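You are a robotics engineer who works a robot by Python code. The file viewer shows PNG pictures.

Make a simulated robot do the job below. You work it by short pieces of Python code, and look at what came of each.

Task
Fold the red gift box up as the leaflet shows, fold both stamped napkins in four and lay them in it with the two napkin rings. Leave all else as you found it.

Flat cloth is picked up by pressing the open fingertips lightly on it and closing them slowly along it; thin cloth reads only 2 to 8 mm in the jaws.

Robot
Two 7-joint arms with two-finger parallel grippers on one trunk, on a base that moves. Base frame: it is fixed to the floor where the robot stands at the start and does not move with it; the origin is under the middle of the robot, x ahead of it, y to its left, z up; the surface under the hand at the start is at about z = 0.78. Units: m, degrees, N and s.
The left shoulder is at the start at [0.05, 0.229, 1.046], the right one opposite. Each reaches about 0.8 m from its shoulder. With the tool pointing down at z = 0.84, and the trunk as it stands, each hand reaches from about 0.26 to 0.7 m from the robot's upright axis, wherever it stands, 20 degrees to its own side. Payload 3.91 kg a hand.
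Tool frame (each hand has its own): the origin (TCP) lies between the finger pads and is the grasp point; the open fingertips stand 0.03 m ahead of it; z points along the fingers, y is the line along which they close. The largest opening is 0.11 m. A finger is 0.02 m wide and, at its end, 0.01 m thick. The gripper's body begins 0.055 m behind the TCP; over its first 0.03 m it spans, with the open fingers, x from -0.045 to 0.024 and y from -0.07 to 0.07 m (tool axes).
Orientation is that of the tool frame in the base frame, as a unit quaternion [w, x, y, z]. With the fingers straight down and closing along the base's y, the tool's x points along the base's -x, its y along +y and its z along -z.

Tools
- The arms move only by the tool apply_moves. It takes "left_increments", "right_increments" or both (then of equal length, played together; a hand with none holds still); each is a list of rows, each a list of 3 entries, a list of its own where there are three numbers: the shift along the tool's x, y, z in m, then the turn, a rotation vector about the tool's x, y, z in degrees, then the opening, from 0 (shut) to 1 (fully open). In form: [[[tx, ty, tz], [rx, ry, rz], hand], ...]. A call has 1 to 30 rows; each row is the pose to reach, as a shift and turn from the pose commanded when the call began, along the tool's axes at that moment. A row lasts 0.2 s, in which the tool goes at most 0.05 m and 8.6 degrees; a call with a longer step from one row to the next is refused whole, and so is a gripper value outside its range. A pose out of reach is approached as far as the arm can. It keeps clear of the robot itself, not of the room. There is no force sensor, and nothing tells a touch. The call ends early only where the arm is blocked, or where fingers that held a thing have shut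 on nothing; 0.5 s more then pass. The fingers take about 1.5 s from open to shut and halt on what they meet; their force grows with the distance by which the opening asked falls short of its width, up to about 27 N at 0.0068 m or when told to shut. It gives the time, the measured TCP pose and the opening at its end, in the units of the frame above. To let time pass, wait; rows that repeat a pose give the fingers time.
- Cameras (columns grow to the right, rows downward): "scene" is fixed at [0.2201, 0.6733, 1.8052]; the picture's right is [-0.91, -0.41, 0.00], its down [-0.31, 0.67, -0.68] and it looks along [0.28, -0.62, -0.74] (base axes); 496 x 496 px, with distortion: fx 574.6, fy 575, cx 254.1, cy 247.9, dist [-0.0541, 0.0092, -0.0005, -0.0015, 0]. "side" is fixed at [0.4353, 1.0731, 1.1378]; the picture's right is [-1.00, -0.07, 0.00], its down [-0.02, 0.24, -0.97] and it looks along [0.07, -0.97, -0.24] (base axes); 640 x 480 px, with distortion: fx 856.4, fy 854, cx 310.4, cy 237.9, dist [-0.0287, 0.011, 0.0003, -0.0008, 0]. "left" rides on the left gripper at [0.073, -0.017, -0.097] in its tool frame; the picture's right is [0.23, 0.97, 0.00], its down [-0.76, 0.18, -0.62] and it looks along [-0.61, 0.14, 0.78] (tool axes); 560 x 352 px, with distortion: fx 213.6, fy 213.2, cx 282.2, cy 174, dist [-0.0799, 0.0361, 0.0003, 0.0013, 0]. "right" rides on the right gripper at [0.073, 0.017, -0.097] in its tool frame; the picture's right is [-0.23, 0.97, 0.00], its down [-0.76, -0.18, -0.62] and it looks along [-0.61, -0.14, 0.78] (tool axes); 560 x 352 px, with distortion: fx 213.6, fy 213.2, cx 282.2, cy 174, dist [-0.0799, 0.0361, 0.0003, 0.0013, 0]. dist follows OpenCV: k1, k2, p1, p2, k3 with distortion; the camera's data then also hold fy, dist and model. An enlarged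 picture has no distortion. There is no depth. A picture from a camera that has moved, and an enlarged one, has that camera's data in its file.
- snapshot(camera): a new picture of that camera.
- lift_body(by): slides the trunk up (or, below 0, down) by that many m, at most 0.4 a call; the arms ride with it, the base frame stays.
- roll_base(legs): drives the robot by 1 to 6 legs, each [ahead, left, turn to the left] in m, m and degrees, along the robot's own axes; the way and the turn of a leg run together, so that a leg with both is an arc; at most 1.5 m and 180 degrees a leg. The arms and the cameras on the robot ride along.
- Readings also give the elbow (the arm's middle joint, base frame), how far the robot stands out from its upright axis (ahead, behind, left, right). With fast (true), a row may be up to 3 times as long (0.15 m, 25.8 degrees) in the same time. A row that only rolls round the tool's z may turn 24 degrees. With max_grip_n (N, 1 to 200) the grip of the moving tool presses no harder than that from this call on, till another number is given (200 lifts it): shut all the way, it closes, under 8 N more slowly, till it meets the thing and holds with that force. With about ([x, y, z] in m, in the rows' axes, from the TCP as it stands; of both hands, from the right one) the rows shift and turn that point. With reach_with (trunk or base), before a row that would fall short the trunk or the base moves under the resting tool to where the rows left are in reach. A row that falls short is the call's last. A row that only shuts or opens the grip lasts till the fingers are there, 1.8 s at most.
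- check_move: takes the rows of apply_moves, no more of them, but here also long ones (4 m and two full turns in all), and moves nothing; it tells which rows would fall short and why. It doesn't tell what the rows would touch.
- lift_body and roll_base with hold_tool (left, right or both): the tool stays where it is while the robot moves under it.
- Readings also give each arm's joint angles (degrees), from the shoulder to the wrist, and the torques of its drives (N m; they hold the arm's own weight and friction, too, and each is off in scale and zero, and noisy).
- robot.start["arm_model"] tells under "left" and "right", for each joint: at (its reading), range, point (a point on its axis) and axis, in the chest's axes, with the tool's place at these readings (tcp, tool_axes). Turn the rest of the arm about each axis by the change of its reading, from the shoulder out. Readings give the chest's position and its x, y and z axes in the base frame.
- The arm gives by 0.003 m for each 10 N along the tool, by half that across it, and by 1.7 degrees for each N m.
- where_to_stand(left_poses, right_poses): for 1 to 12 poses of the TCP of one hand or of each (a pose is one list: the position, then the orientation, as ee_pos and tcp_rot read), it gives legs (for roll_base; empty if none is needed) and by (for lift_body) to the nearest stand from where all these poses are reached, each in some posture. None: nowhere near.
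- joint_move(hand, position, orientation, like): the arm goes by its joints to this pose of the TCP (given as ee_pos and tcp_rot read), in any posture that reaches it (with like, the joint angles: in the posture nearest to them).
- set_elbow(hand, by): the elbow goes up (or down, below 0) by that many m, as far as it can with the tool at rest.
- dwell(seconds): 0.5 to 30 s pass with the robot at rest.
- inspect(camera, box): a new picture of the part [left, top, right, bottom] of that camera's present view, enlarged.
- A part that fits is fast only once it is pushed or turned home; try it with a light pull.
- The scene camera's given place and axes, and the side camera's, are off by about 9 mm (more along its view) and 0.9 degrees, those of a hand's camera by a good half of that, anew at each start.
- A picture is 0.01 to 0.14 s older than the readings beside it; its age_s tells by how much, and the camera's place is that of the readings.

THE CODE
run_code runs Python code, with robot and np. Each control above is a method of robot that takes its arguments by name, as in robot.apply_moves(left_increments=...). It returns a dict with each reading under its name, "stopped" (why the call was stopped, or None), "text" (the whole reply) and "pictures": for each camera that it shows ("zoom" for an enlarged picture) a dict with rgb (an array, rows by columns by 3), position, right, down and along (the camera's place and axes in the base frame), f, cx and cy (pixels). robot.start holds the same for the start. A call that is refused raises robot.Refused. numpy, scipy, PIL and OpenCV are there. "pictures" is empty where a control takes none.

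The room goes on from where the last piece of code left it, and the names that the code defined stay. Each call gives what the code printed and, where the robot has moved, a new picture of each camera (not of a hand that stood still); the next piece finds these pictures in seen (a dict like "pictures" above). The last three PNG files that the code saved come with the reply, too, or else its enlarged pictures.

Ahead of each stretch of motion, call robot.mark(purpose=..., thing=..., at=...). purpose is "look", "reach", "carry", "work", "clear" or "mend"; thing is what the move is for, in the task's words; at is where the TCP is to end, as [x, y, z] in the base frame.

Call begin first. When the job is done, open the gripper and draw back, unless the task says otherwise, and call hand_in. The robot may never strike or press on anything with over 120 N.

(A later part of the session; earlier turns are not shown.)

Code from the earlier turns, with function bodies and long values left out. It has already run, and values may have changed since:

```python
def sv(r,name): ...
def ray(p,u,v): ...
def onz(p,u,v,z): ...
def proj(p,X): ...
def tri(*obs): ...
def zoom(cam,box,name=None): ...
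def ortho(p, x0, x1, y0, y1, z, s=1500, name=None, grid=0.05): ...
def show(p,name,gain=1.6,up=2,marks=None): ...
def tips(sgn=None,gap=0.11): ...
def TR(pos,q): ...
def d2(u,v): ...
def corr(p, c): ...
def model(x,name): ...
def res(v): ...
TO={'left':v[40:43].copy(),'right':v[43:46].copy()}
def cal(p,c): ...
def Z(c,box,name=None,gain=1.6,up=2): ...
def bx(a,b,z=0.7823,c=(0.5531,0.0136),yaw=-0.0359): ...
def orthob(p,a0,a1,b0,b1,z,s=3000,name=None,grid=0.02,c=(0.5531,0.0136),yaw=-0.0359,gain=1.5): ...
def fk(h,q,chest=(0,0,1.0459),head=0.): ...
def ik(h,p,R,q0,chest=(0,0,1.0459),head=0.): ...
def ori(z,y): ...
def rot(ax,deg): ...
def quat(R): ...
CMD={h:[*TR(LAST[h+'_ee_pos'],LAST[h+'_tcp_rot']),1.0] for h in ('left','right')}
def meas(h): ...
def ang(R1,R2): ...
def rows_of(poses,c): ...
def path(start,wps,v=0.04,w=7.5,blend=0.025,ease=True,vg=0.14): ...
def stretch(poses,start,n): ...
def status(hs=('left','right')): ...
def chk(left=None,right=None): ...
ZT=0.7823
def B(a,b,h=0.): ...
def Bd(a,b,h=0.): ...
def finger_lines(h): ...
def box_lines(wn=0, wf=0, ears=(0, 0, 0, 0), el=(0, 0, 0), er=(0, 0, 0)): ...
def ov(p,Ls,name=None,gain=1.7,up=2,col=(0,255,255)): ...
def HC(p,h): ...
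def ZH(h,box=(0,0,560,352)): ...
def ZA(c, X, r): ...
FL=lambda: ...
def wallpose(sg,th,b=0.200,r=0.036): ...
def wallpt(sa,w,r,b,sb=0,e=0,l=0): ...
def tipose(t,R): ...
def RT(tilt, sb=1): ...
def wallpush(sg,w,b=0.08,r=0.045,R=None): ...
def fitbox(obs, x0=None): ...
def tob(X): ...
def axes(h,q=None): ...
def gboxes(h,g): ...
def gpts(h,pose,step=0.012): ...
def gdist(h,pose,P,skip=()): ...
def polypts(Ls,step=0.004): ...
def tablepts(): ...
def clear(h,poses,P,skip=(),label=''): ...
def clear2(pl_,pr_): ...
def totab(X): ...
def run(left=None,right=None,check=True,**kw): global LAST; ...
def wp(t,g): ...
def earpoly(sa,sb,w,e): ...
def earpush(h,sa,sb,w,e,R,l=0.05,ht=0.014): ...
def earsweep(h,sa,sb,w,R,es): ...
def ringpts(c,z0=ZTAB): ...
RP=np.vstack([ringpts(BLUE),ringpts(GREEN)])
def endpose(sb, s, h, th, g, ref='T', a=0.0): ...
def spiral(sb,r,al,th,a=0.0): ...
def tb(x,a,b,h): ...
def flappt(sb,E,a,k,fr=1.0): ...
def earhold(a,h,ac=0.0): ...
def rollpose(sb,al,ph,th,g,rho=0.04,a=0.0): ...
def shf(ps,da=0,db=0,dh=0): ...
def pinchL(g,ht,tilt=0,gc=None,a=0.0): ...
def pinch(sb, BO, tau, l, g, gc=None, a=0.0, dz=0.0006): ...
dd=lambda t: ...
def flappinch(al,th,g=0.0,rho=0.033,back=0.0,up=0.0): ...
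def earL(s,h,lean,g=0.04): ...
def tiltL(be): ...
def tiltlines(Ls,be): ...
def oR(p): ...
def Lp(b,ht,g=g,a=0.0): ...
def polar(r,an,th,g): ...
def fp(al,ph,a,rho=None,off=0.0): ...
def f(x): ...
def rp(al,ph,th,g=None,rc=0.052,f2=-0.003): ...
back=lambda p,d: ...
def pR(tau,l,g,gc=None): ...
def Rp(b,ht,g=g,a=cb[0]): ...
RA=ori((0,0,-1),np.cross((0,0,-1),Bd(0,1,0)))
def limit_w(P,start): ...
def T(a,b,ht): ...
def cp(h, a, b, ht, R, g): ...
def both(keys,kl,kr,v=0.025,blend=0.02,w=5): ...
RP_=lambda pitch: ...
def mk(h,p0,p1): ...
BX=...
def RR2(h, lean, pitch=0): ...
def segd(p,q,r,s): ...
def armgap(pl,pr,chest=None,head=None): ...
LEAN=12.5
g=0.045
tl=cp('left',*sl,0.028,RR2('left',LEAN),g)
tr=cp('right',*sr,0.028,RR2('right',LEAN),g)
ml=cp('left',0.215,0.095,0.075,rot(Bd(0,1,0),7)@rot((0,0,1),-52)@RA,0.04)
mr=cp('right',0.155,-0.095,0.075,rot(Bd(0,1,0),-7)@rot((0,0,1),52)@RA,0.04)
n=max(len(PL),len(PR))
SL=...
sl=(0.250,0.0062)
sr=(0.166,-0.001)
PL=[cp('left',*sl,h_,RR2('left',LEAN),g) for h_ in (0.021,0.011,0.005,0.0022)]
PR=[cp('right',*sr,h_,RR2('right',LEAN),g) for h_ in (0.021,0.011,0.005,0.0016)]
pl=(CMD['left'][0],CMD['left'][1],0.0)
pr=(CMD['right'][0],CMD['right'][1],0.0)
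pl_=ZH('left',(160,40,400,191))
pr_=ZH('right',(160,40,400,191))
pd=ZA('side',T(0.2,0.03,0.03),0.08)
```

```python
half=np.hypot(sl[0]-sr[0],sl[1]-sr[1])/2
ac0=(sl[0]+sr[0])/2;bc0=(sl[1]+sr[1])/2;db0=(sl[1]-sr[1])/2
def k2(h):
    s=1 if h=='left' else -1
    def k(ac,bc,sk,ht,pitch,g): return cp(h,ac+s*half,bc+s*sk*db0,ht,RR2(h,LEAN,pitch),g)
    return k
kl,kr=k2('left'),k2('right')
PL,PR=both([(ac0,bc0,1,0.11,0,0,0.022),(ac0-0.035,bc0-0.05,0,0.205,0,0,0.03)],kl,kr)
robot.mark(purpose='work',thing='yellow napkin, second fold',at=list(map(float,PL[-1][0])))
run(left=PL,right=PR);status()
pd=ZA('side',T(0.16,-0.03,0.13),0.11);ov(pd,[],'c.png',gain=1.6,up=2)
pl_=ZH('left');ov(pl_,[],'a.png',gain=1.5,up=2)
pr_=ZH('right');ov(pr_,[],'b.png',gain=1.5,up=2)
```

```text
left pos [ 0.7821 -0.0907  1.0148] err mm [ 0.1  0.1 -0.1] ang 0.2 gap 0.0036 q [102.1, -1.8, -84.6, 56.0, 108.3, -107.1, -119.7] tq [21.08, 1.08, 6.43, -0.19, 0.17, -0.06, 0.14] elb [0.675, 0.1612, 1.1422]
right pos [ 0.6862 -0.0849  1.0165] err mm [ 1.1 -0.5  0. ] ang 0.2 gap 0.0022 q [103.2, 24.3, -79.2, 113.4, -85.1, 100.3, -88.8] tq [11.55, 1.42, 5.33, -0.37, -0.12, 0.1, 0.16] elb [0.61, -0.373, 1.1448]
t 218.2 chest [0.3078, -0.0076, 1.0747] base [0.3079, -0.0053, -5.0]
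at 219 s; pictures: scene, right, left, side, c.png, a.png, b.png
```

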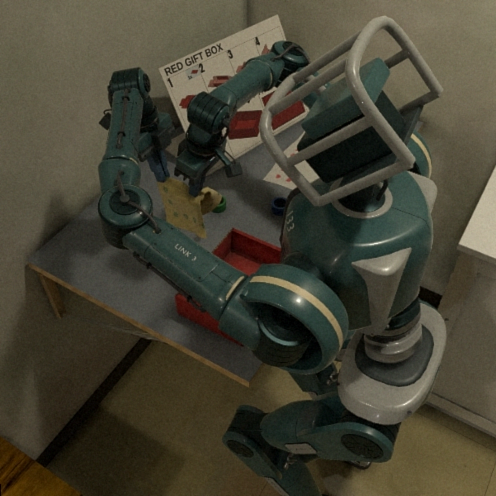

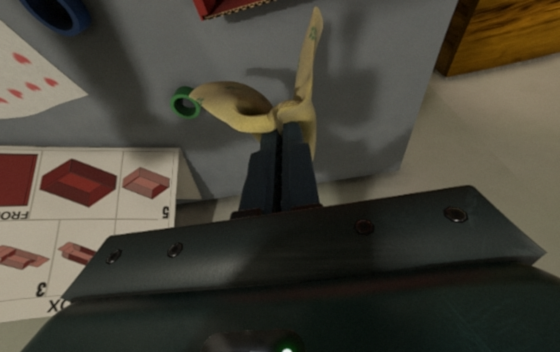

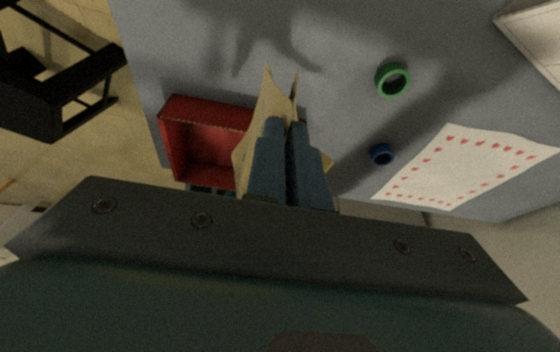

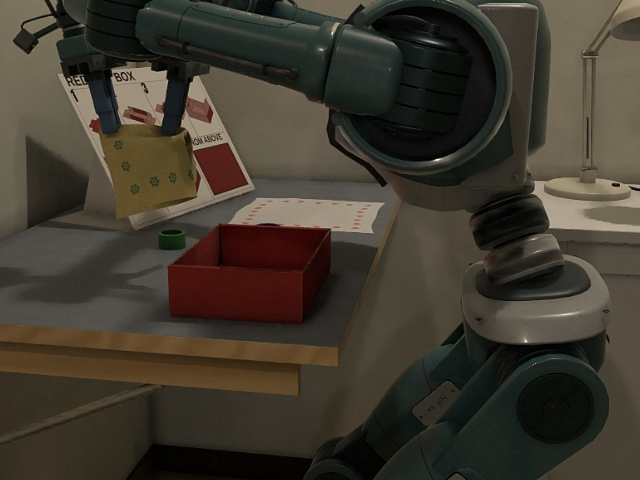

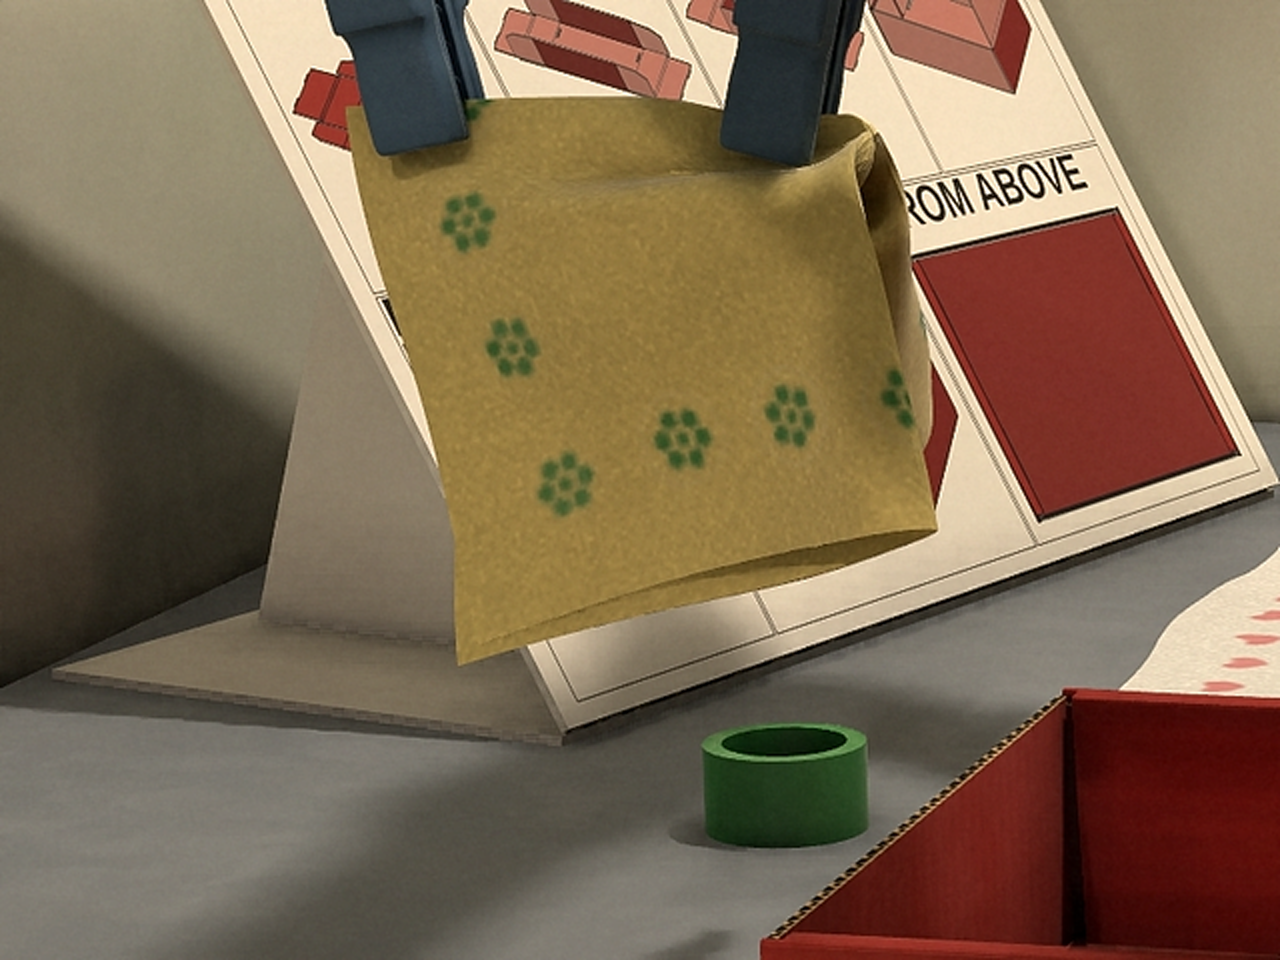

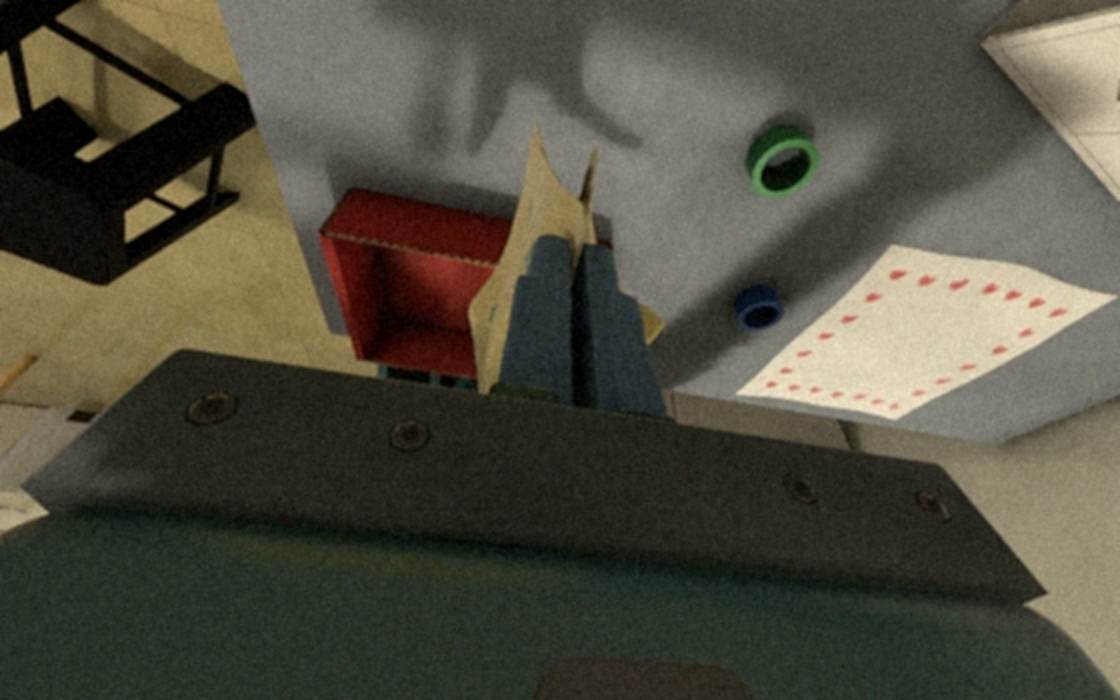

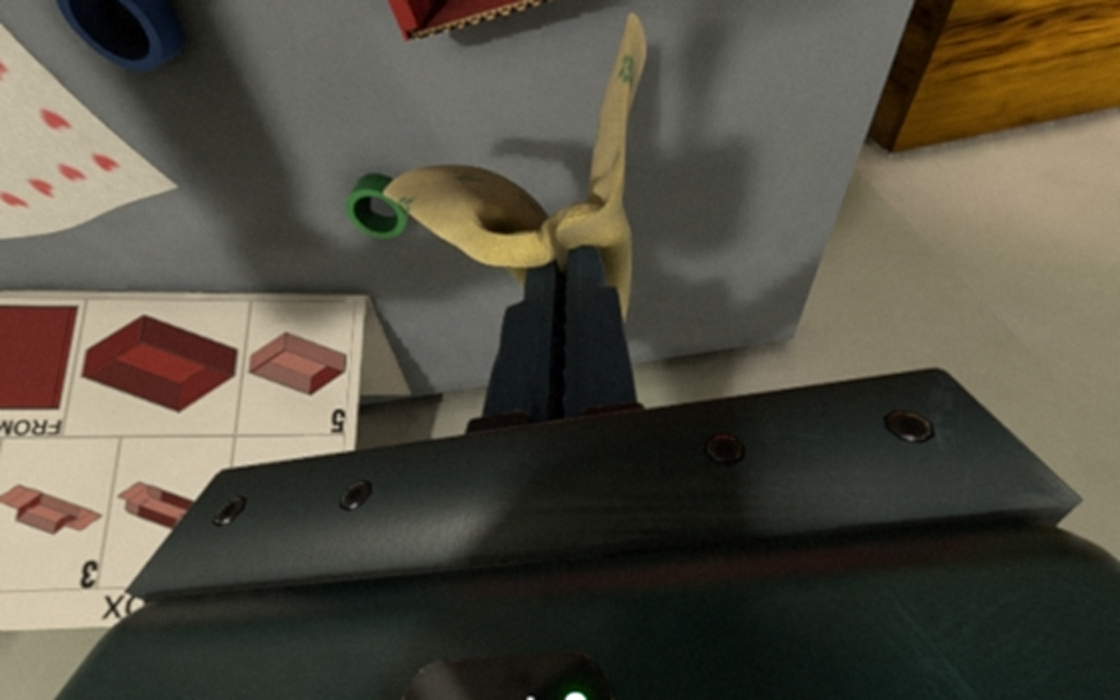

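```python
robot.mark(purpose='carry',thing='yellow napkin',at=[0.557,-0.073,1.016])
LAST=robot.roll_base(legs=[[-0.13,0,0]]);print(LAST['stopped'])
for h in CMD: CMD[h]=[*meas(h),0.0]
status()
for h in CMD: print(h,tob(CMD[h][0]+0.03*CMD[h][1][:,2]+TO[h]).round(4))
BL=box_lines(90,90,(90,90,90,90),(90,90,90),(90,90,90))
pd=ZA('side',T(0.03,-0.03,0.12),0.13);ov(pd,BL+FL(),'c.png',gain=1.6,up=2)
pl_=ZH('left');ov(pl_,BL,'a.png',gain=1.5,up=2)
pr_=ZH('right');ov(pr_,BL,'b.png',gain=1.5,up=2)
```

```text
None
left pos [ 0.6531 -0.0778  1.0147] err mm [0. 0. 0.] ang 0.0 gap 0.0036 q [102.1, -1.8, -84.6, 56.0, 108.3, -107.1, -119.8] tq [21.86, 0.47, 6.01, -0.28, 0.1, -0.01, 0.13] elb [0.5461, 0.173, 1.1411]
right pos [ 0.557  -0.0725  1.0162] err mm [0. 0. 0.] ang 0.0 gap 0.0022 q [103.2, 24.3, -79.2, 113.4, -85.2, 100.3, -88.8] tq [11.85, 1.78, 5.41, -0.04, -0.18, 0.03, 0.13] elb [0.4821, -0.361, 1.1449]
t 220.2 chest [0.1786, 0.0034, 1.075] base [0.1853, 0.0028, -4.5]
left [ 0.0857 -0.0492  0.2029]
right [ 0.0023 -0.0501  0.2049]
at 221 s; pictures: scene, right, left, side, c.png, a.png, b.png
```

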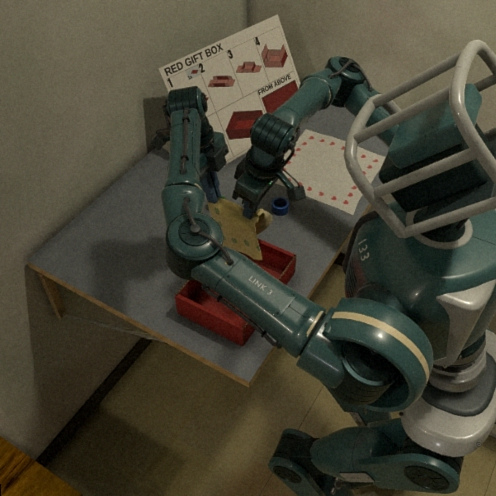

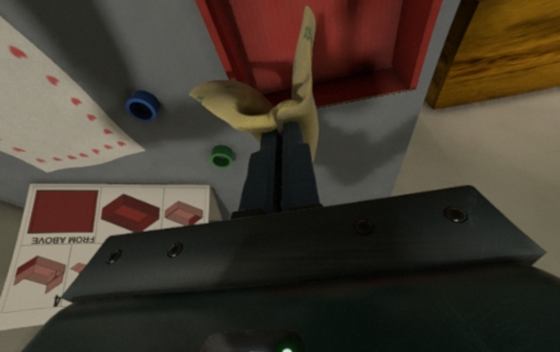

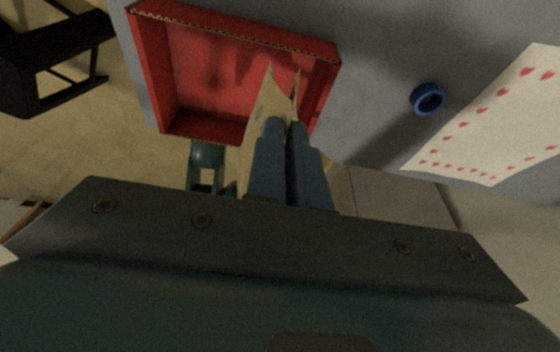

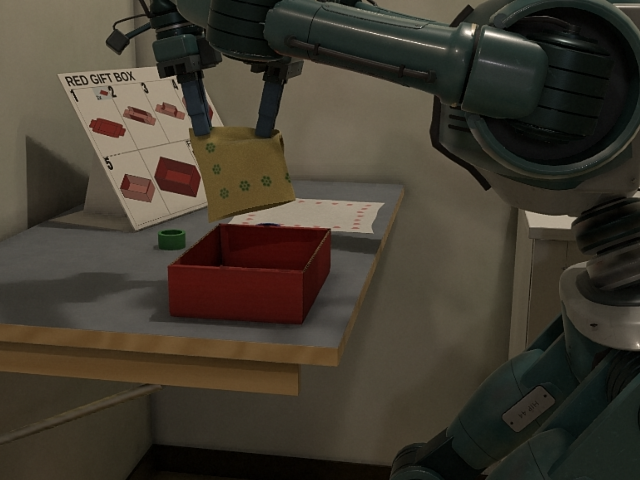

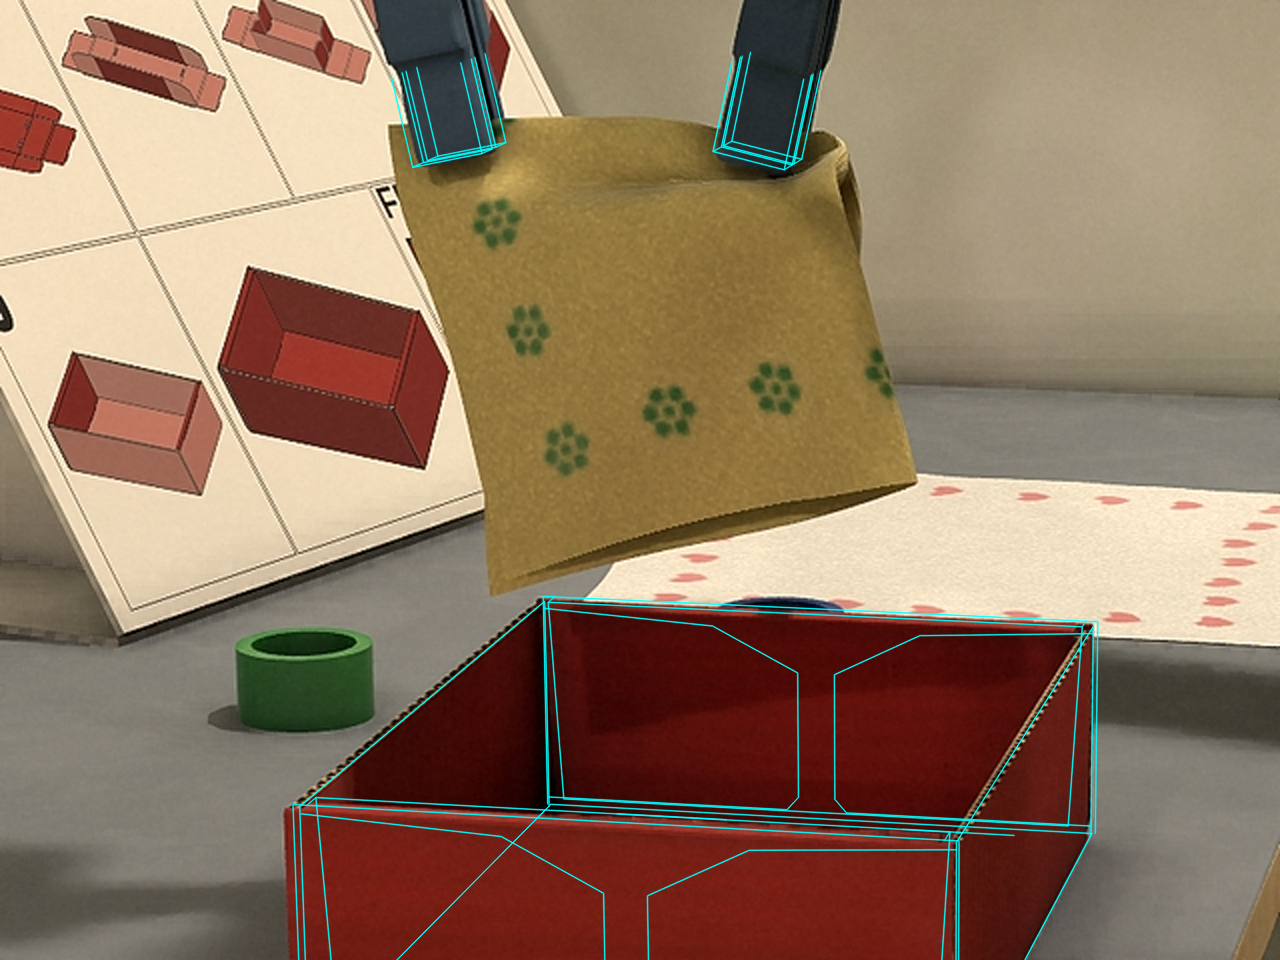

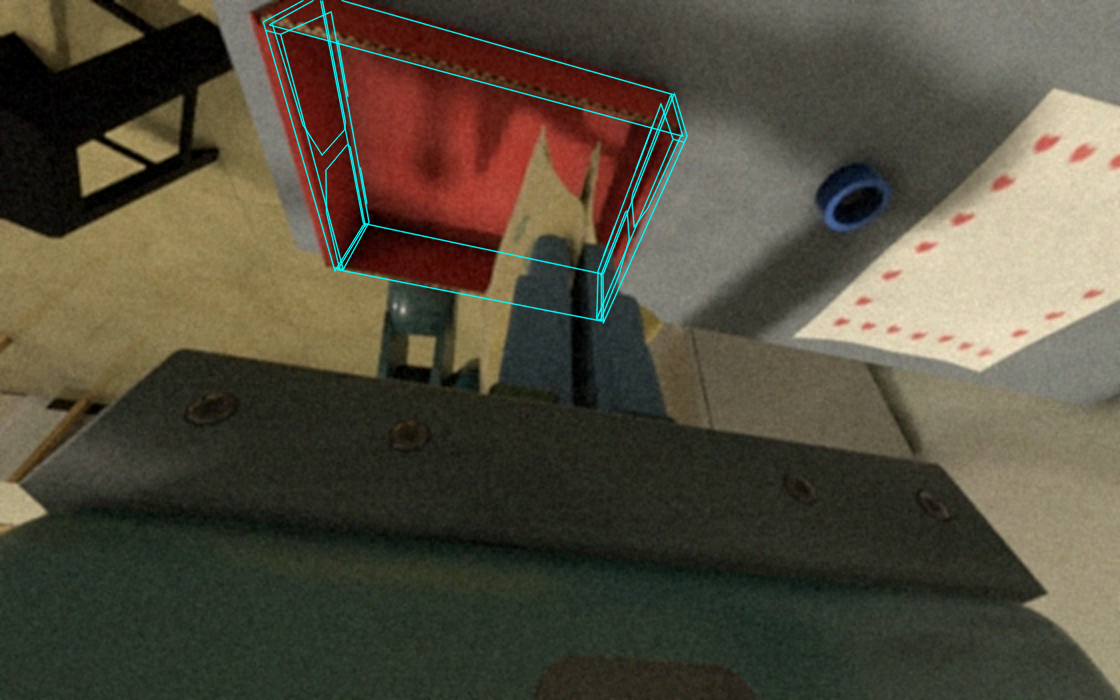

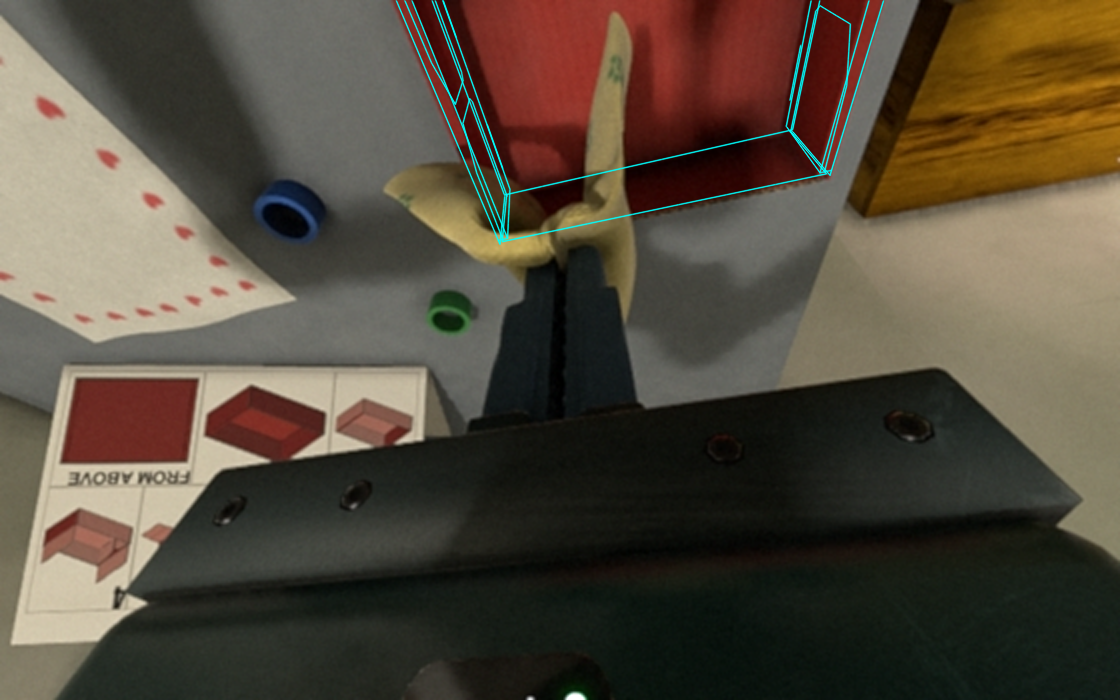

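```python
def k3(h):
    s=1 if h=='left' else -1
    def k(ac,bc,ht,dh,db,pitch,g):
        ha=np.sqrt(half**2-(dh/2)**2-(db/2)**2)
        return cp(h,ac+s*ha,bc+s*db/2,ht+s*dh/2,RR2(h,LEAN,pitch),g)
    return k
kl,kr=k3('left'),k3('right')
keys=[(0.007,-0.084,0.195,0.016,0,0,0,0.022),(0.007,-0.088,0.125,0.016,0,0,0,0.018),(0.006,-0.055,0.102,0.014,0.004,1,0,0.016),(0.005,-0.012,0.072,0.010,0.009,2,0,0.016),(0.005,0.022,0.040,0.005,0.012,3,0,0.014),(0.005,0.043,0.0115,0,0.014,4,0,0.01)]
PL,PR=both(keys,kl,kr,blend=0.008)
rel=[(0.005,0.043,0.0115,0,0.014,4,0.014),(0.005,0.043,0.013,0,0.014,4,0.022),(0.005,0.043,0.024,0,0.014,3,0.024),(0.005,0.043,0.045,0,0.014,2,0.024),(0.005,0.04,0.07,0,0.014,1,0.026),(0.005,0.035,0.09,0,0.014,0,0.03)]
RL=[kl(*k) for k in rel];RR=[kr(*k) for k in rel]
clear('left',PL+RL,BX,label='box');clear('right',PR+RR,BX,label='box');clear2(PL+RL,PR+RR);print(len(PL))
robot.mark(purpose='carry',thing='yellow napkin',at=list(map(float,PL[-1][0])))
run(left=PL,right=PR);status()
pl_=ZH('left');ov(pl_,[],'a.png',gain=1.8,up=2)
pr_=ZH('right');ov(pr_,[],'b.png',gain=1.8,up=2)
ps=ZA('scene',T(0,0,0.03),0.16);ov(ps,[],'c.png',gain=1.8,up=2)
```

```text
box min 10.6 mm row 22 / 28 car- at [0.083 0.085 0.064]
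box min 18.4 mm row 22 / 28 body at [-0.077  0.105  0.065]
hands: min 31.5 mm ('side', 2, array([-0.003, -0.039,  0.288]))
22
left pos [0.6251 0.0271 0.8218] err mm [-0.7  0.   0.5] ang 0.4 gap 0.0036 q [84.1, 23.4, -93.9, 87.8, 97.8, -85.7, -118.8] tq [20.25, -0.26, 7.44, -0.48, -0.38, 0.16, 0.06] elb [0.5451, 0.308, 1.0419]
right pos [0.5288 0.0194 0.8236] err mm [ 0.4 -0.1  0.7] ang 0.3 gap 0.0022 q [84.7, 4.8, -97.5, 107.9, -108.7, 91.3, -74.1] tq [9.41, 0.14, 4.08, 2.55, 0.51, -0.08, 0.08] elb [0.5169, -0.26, 1.0422]
t 226.0 chest [0.1781, 0.0035, 1.0735] base [0.1848, 0.0029, -4.5]
at 227 s; pictures: scene, right, left, side, a.png, b.png, c.png
```

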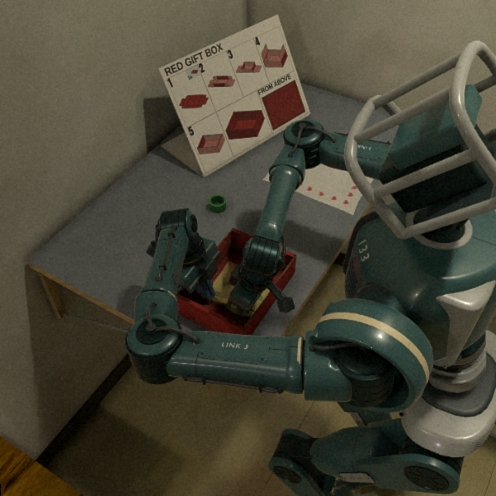

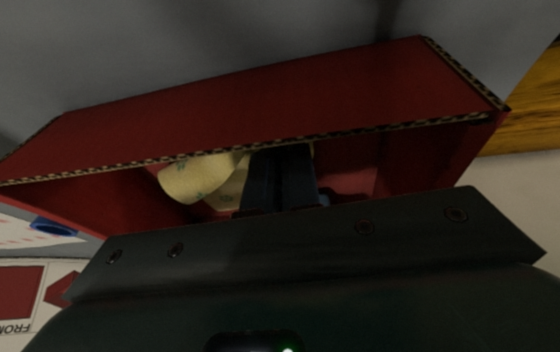

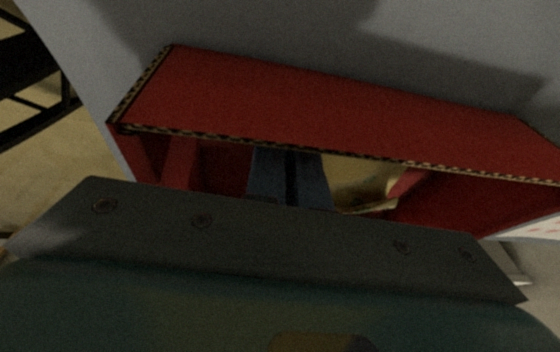

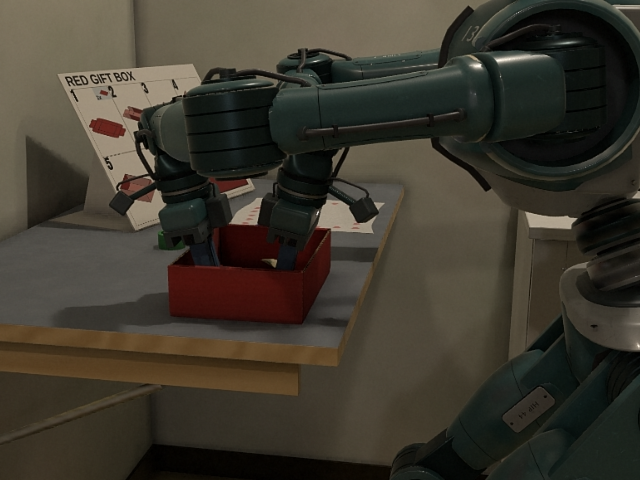

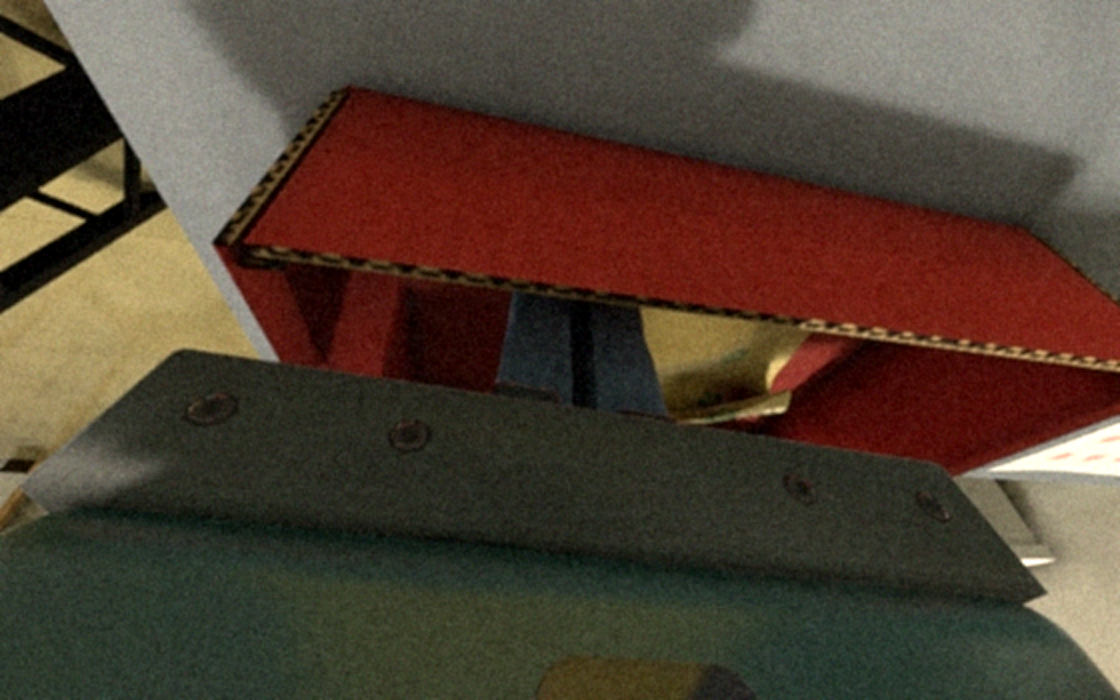

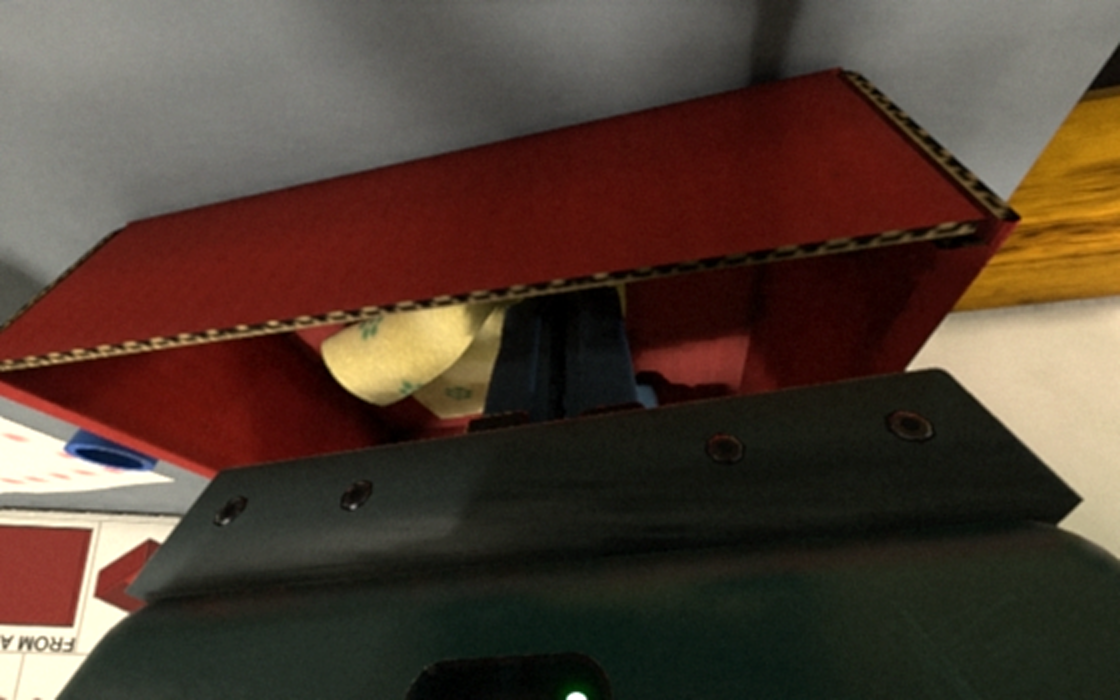

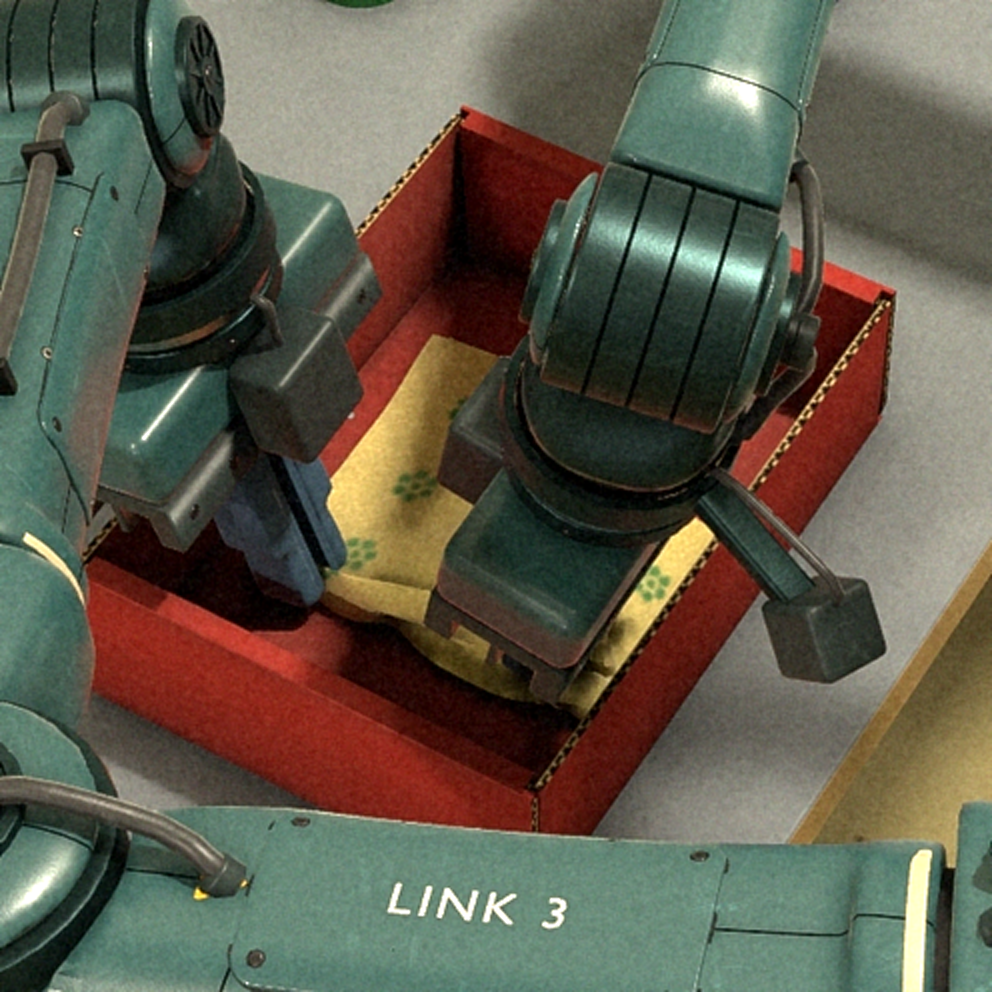

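```python
pr1=ZH('right',(135,115,295,216));ov(pr1,[],'a.png',gain=1.6,up=2)
pl1=ZH('left',(300,135,430,217));ov(pl1,[],'b.png',gain=1.9,up=2)
pd=ZA('side',T(-0.02,-0.03,0.04),0.05);ov(pd,[],'c.png',gain=1.8,up=2)
```

```text
at 227 s; pictures: a.png, b.png, c.png
```

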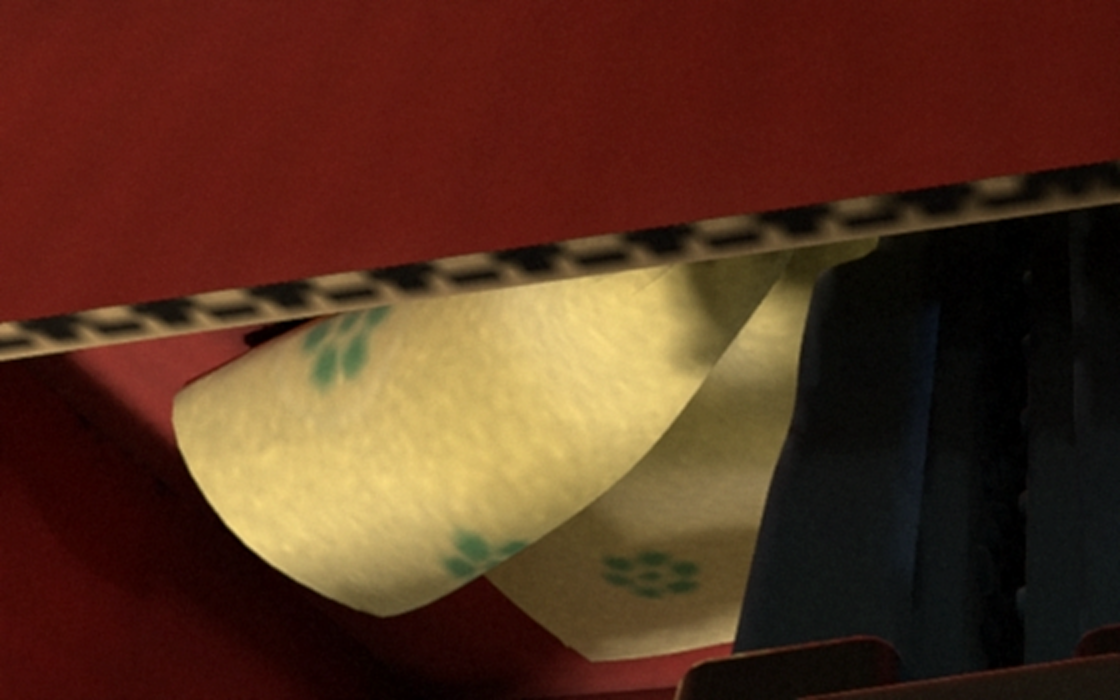

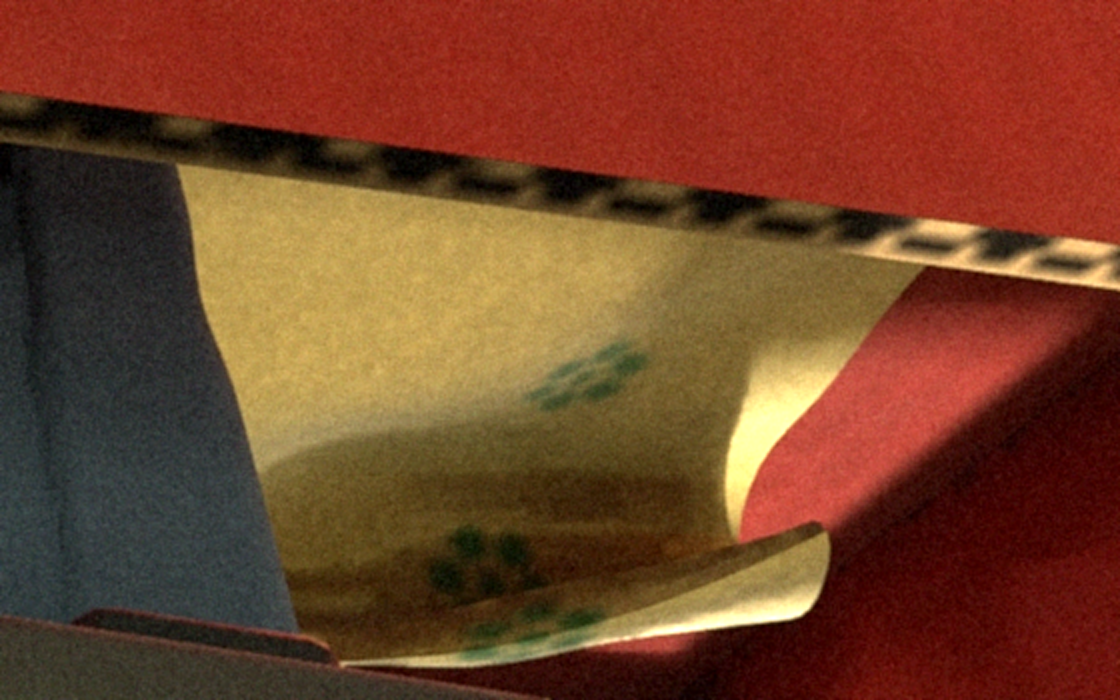

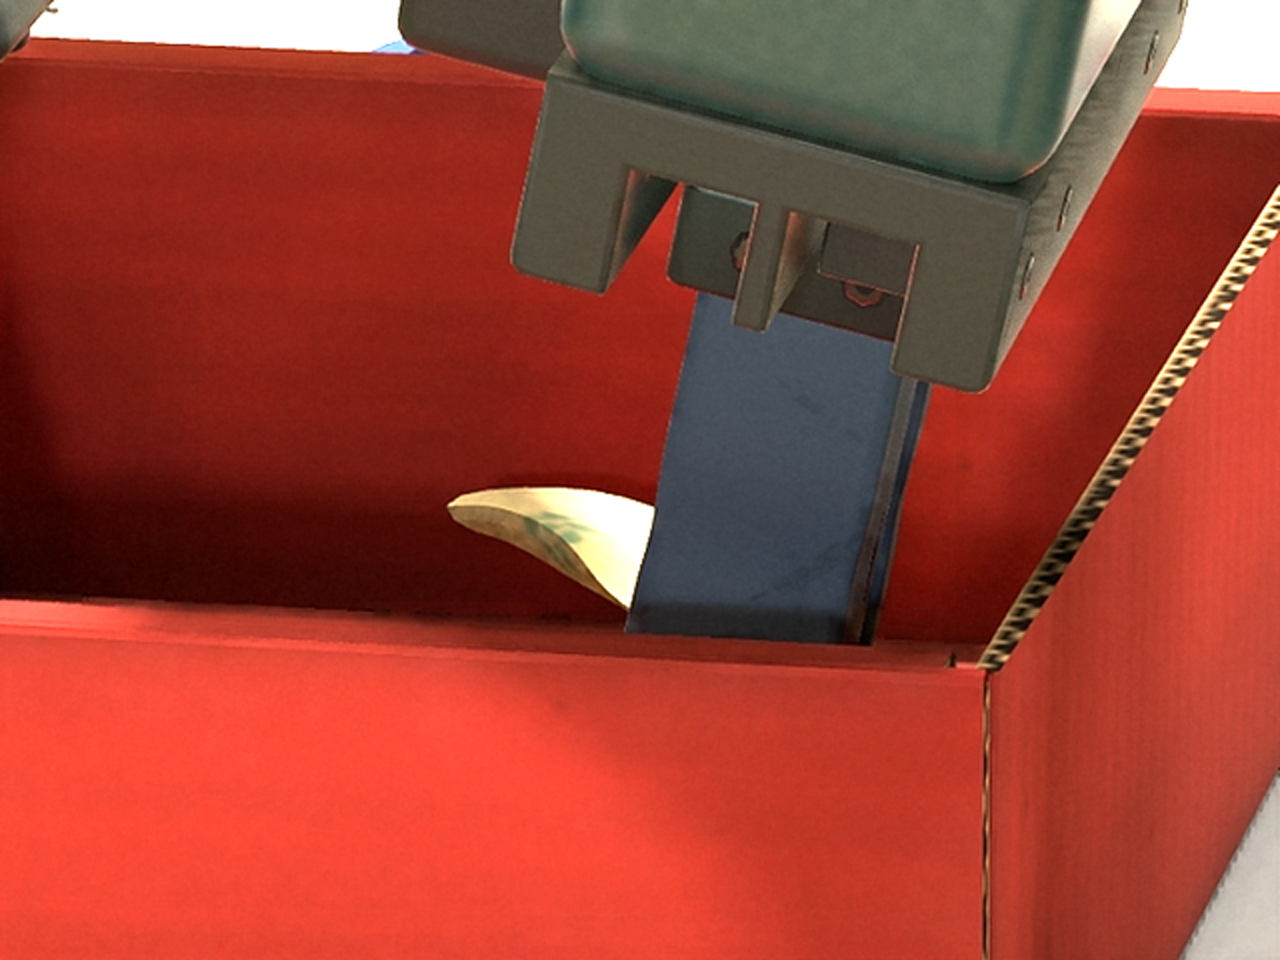

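```python
X,e=tri((pd,*d2(450,508)),(pr1,*d2(388,615)),(pl1,*d2(822,524)));print('tip',tob(X).round(4),np.round(e,4))
X,e=tri((pd,*d2(555,535)),(pr1,*d2(480,560)),(pl1,*d2(530,630)));print('edge flower',tob(X).round(4),np.round(e,4))
X,e=tri((pr1,*d2(340,340)),(pl1,*d2(490,565)));print('2nd flower',tob(X).round(4),np.round(e,4))
for nm,p,uv in (('far corner',ps,(435,337)),('far corner R',pr1,(590,660)),('flower',ps,(413,486)),('flower',ps,(358,553)),('flower near',ps,(653,584)),('L flower',pl1,(588,378)),('L edge',pl1,(922,268)),('L edge',pl1,(760,465)),('R base',pr1,(175,405)),('R fl',pr1,(650,575))):
    print(nm,tob(onz(p,*d2(*uv),ZT+0.004)).round(4))
X,e=tri((ps,*d2(653,584)),(pr1,*d2(340,340)));print('near flower?',tob(X).round(4),np.round(e,4))
X,e=tri((ps,*d2(653,584)),(pr1,*d2(480,560)));print('near flower?',tob(X).round(4),np.round(e,4))
ps2=ZA('scene',T(-0.04,0.0,0.02),0.06);ov(ps2,[],'c.png',gain=1.8,up=2)
```

```text
tip [ 0.0088 -0.0569  0.0258] [0.001  0.0026 0.0032]
edge flower [-0.0081 -0.033   0.0306] [0.001  0.0025 0.0029]
2nd flower [-0.0264 -0.0443  0.0112] [0.0034 0.0034]
far corner [ 0.0659 -0.0632  0.004 ]
far corner R [ 0.0668 -0.0643  0.004 ]
flower [ 0.0376 -0.0046  0.004 ]
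flower [0.0381 0.0281 0.004 ]
flower near [-0.0514 -0.0102  0.004 ]
L flower [ 0.0044 -0.0382  0.004 ]
L edge [ 0.0274 -0.0612  0.004 ]
L edge [-0.0072 -0.0668  0.004 ]
R base [-0.0091 -0.0863  0.004 ]
R fl [ 0.0426 -0.0421  0.004 ]
near flower? [-0.0782  0.0203  0.0673] [0.0103 0.0103]
near flower? [-0.0819  0.0321  0.0829] [0.0081 0.0081]
at 227 s; pictures: c.png
```

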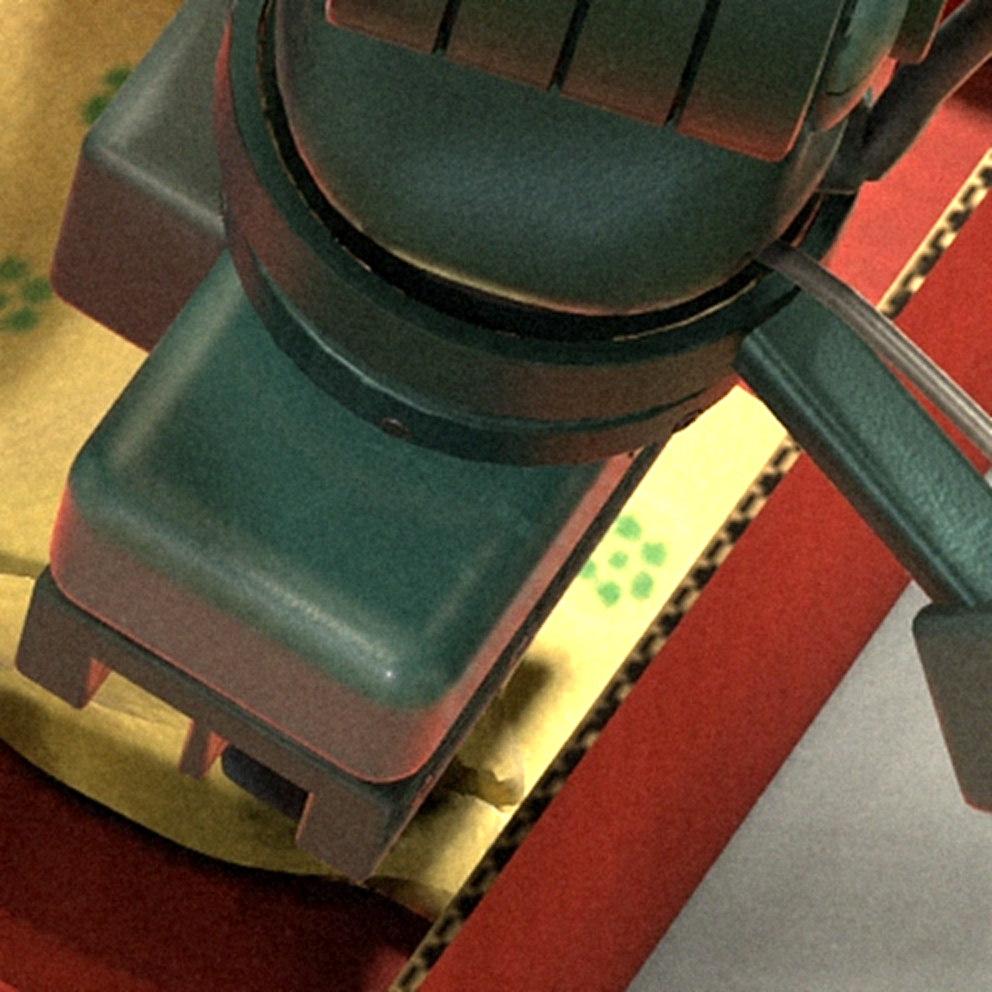

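```python
robot.mark(purpose='clear',thing='yellow napkin',at=list(map(float,RL[-1][0])))
run(left=RL,right=RR,max_grip_n=200);status()
pl_=ZH('left',(120,30,460,244));ov(pl_,[],'a.png',gain=1.8,up=2)
pr_=ZH('right',(100,20,440,234));ov(pr_,[],'b.png',gain=1.8,up=2)
ps=ZA('scene',T(0,0,0.03),0.14);ov(ps,[],'c.png',gain=1.8,up=2)
```

```text
left pos [0.6254 0.0175 0.8993] err mm [ 0.8  0.4 -0.6] ang 0.2 gap 0.0299 q [91.3, 20.1, -89.7, 86.5, 102.7, -96.1, -114.8] tq [20.51, 0.07, 7.61, -0.05, 0.18, -0.13, 0.06] elb [0.5509, 0.291, 1.0801]
right pos [0.5284 0.0095 0.9016] err mm [1.1 0.  0.1] ang 0.3 gap 0.0299 q [91.1, 9.2, -88.4, 112.9, -100.3, 94.9, -75.1] tq [11.66, 2.01, 5.69, 1.07, -0.13, 0.01, 0.06] elb [0.5149, -0.2839, 1.08]
t 229.4 chest [0.1783, 0.0035, 1.0735] base [0.1848, 0.0029, -4.5]
at 229 s; pictures: scene, right, left, side, a.png, b.png, c.png
```

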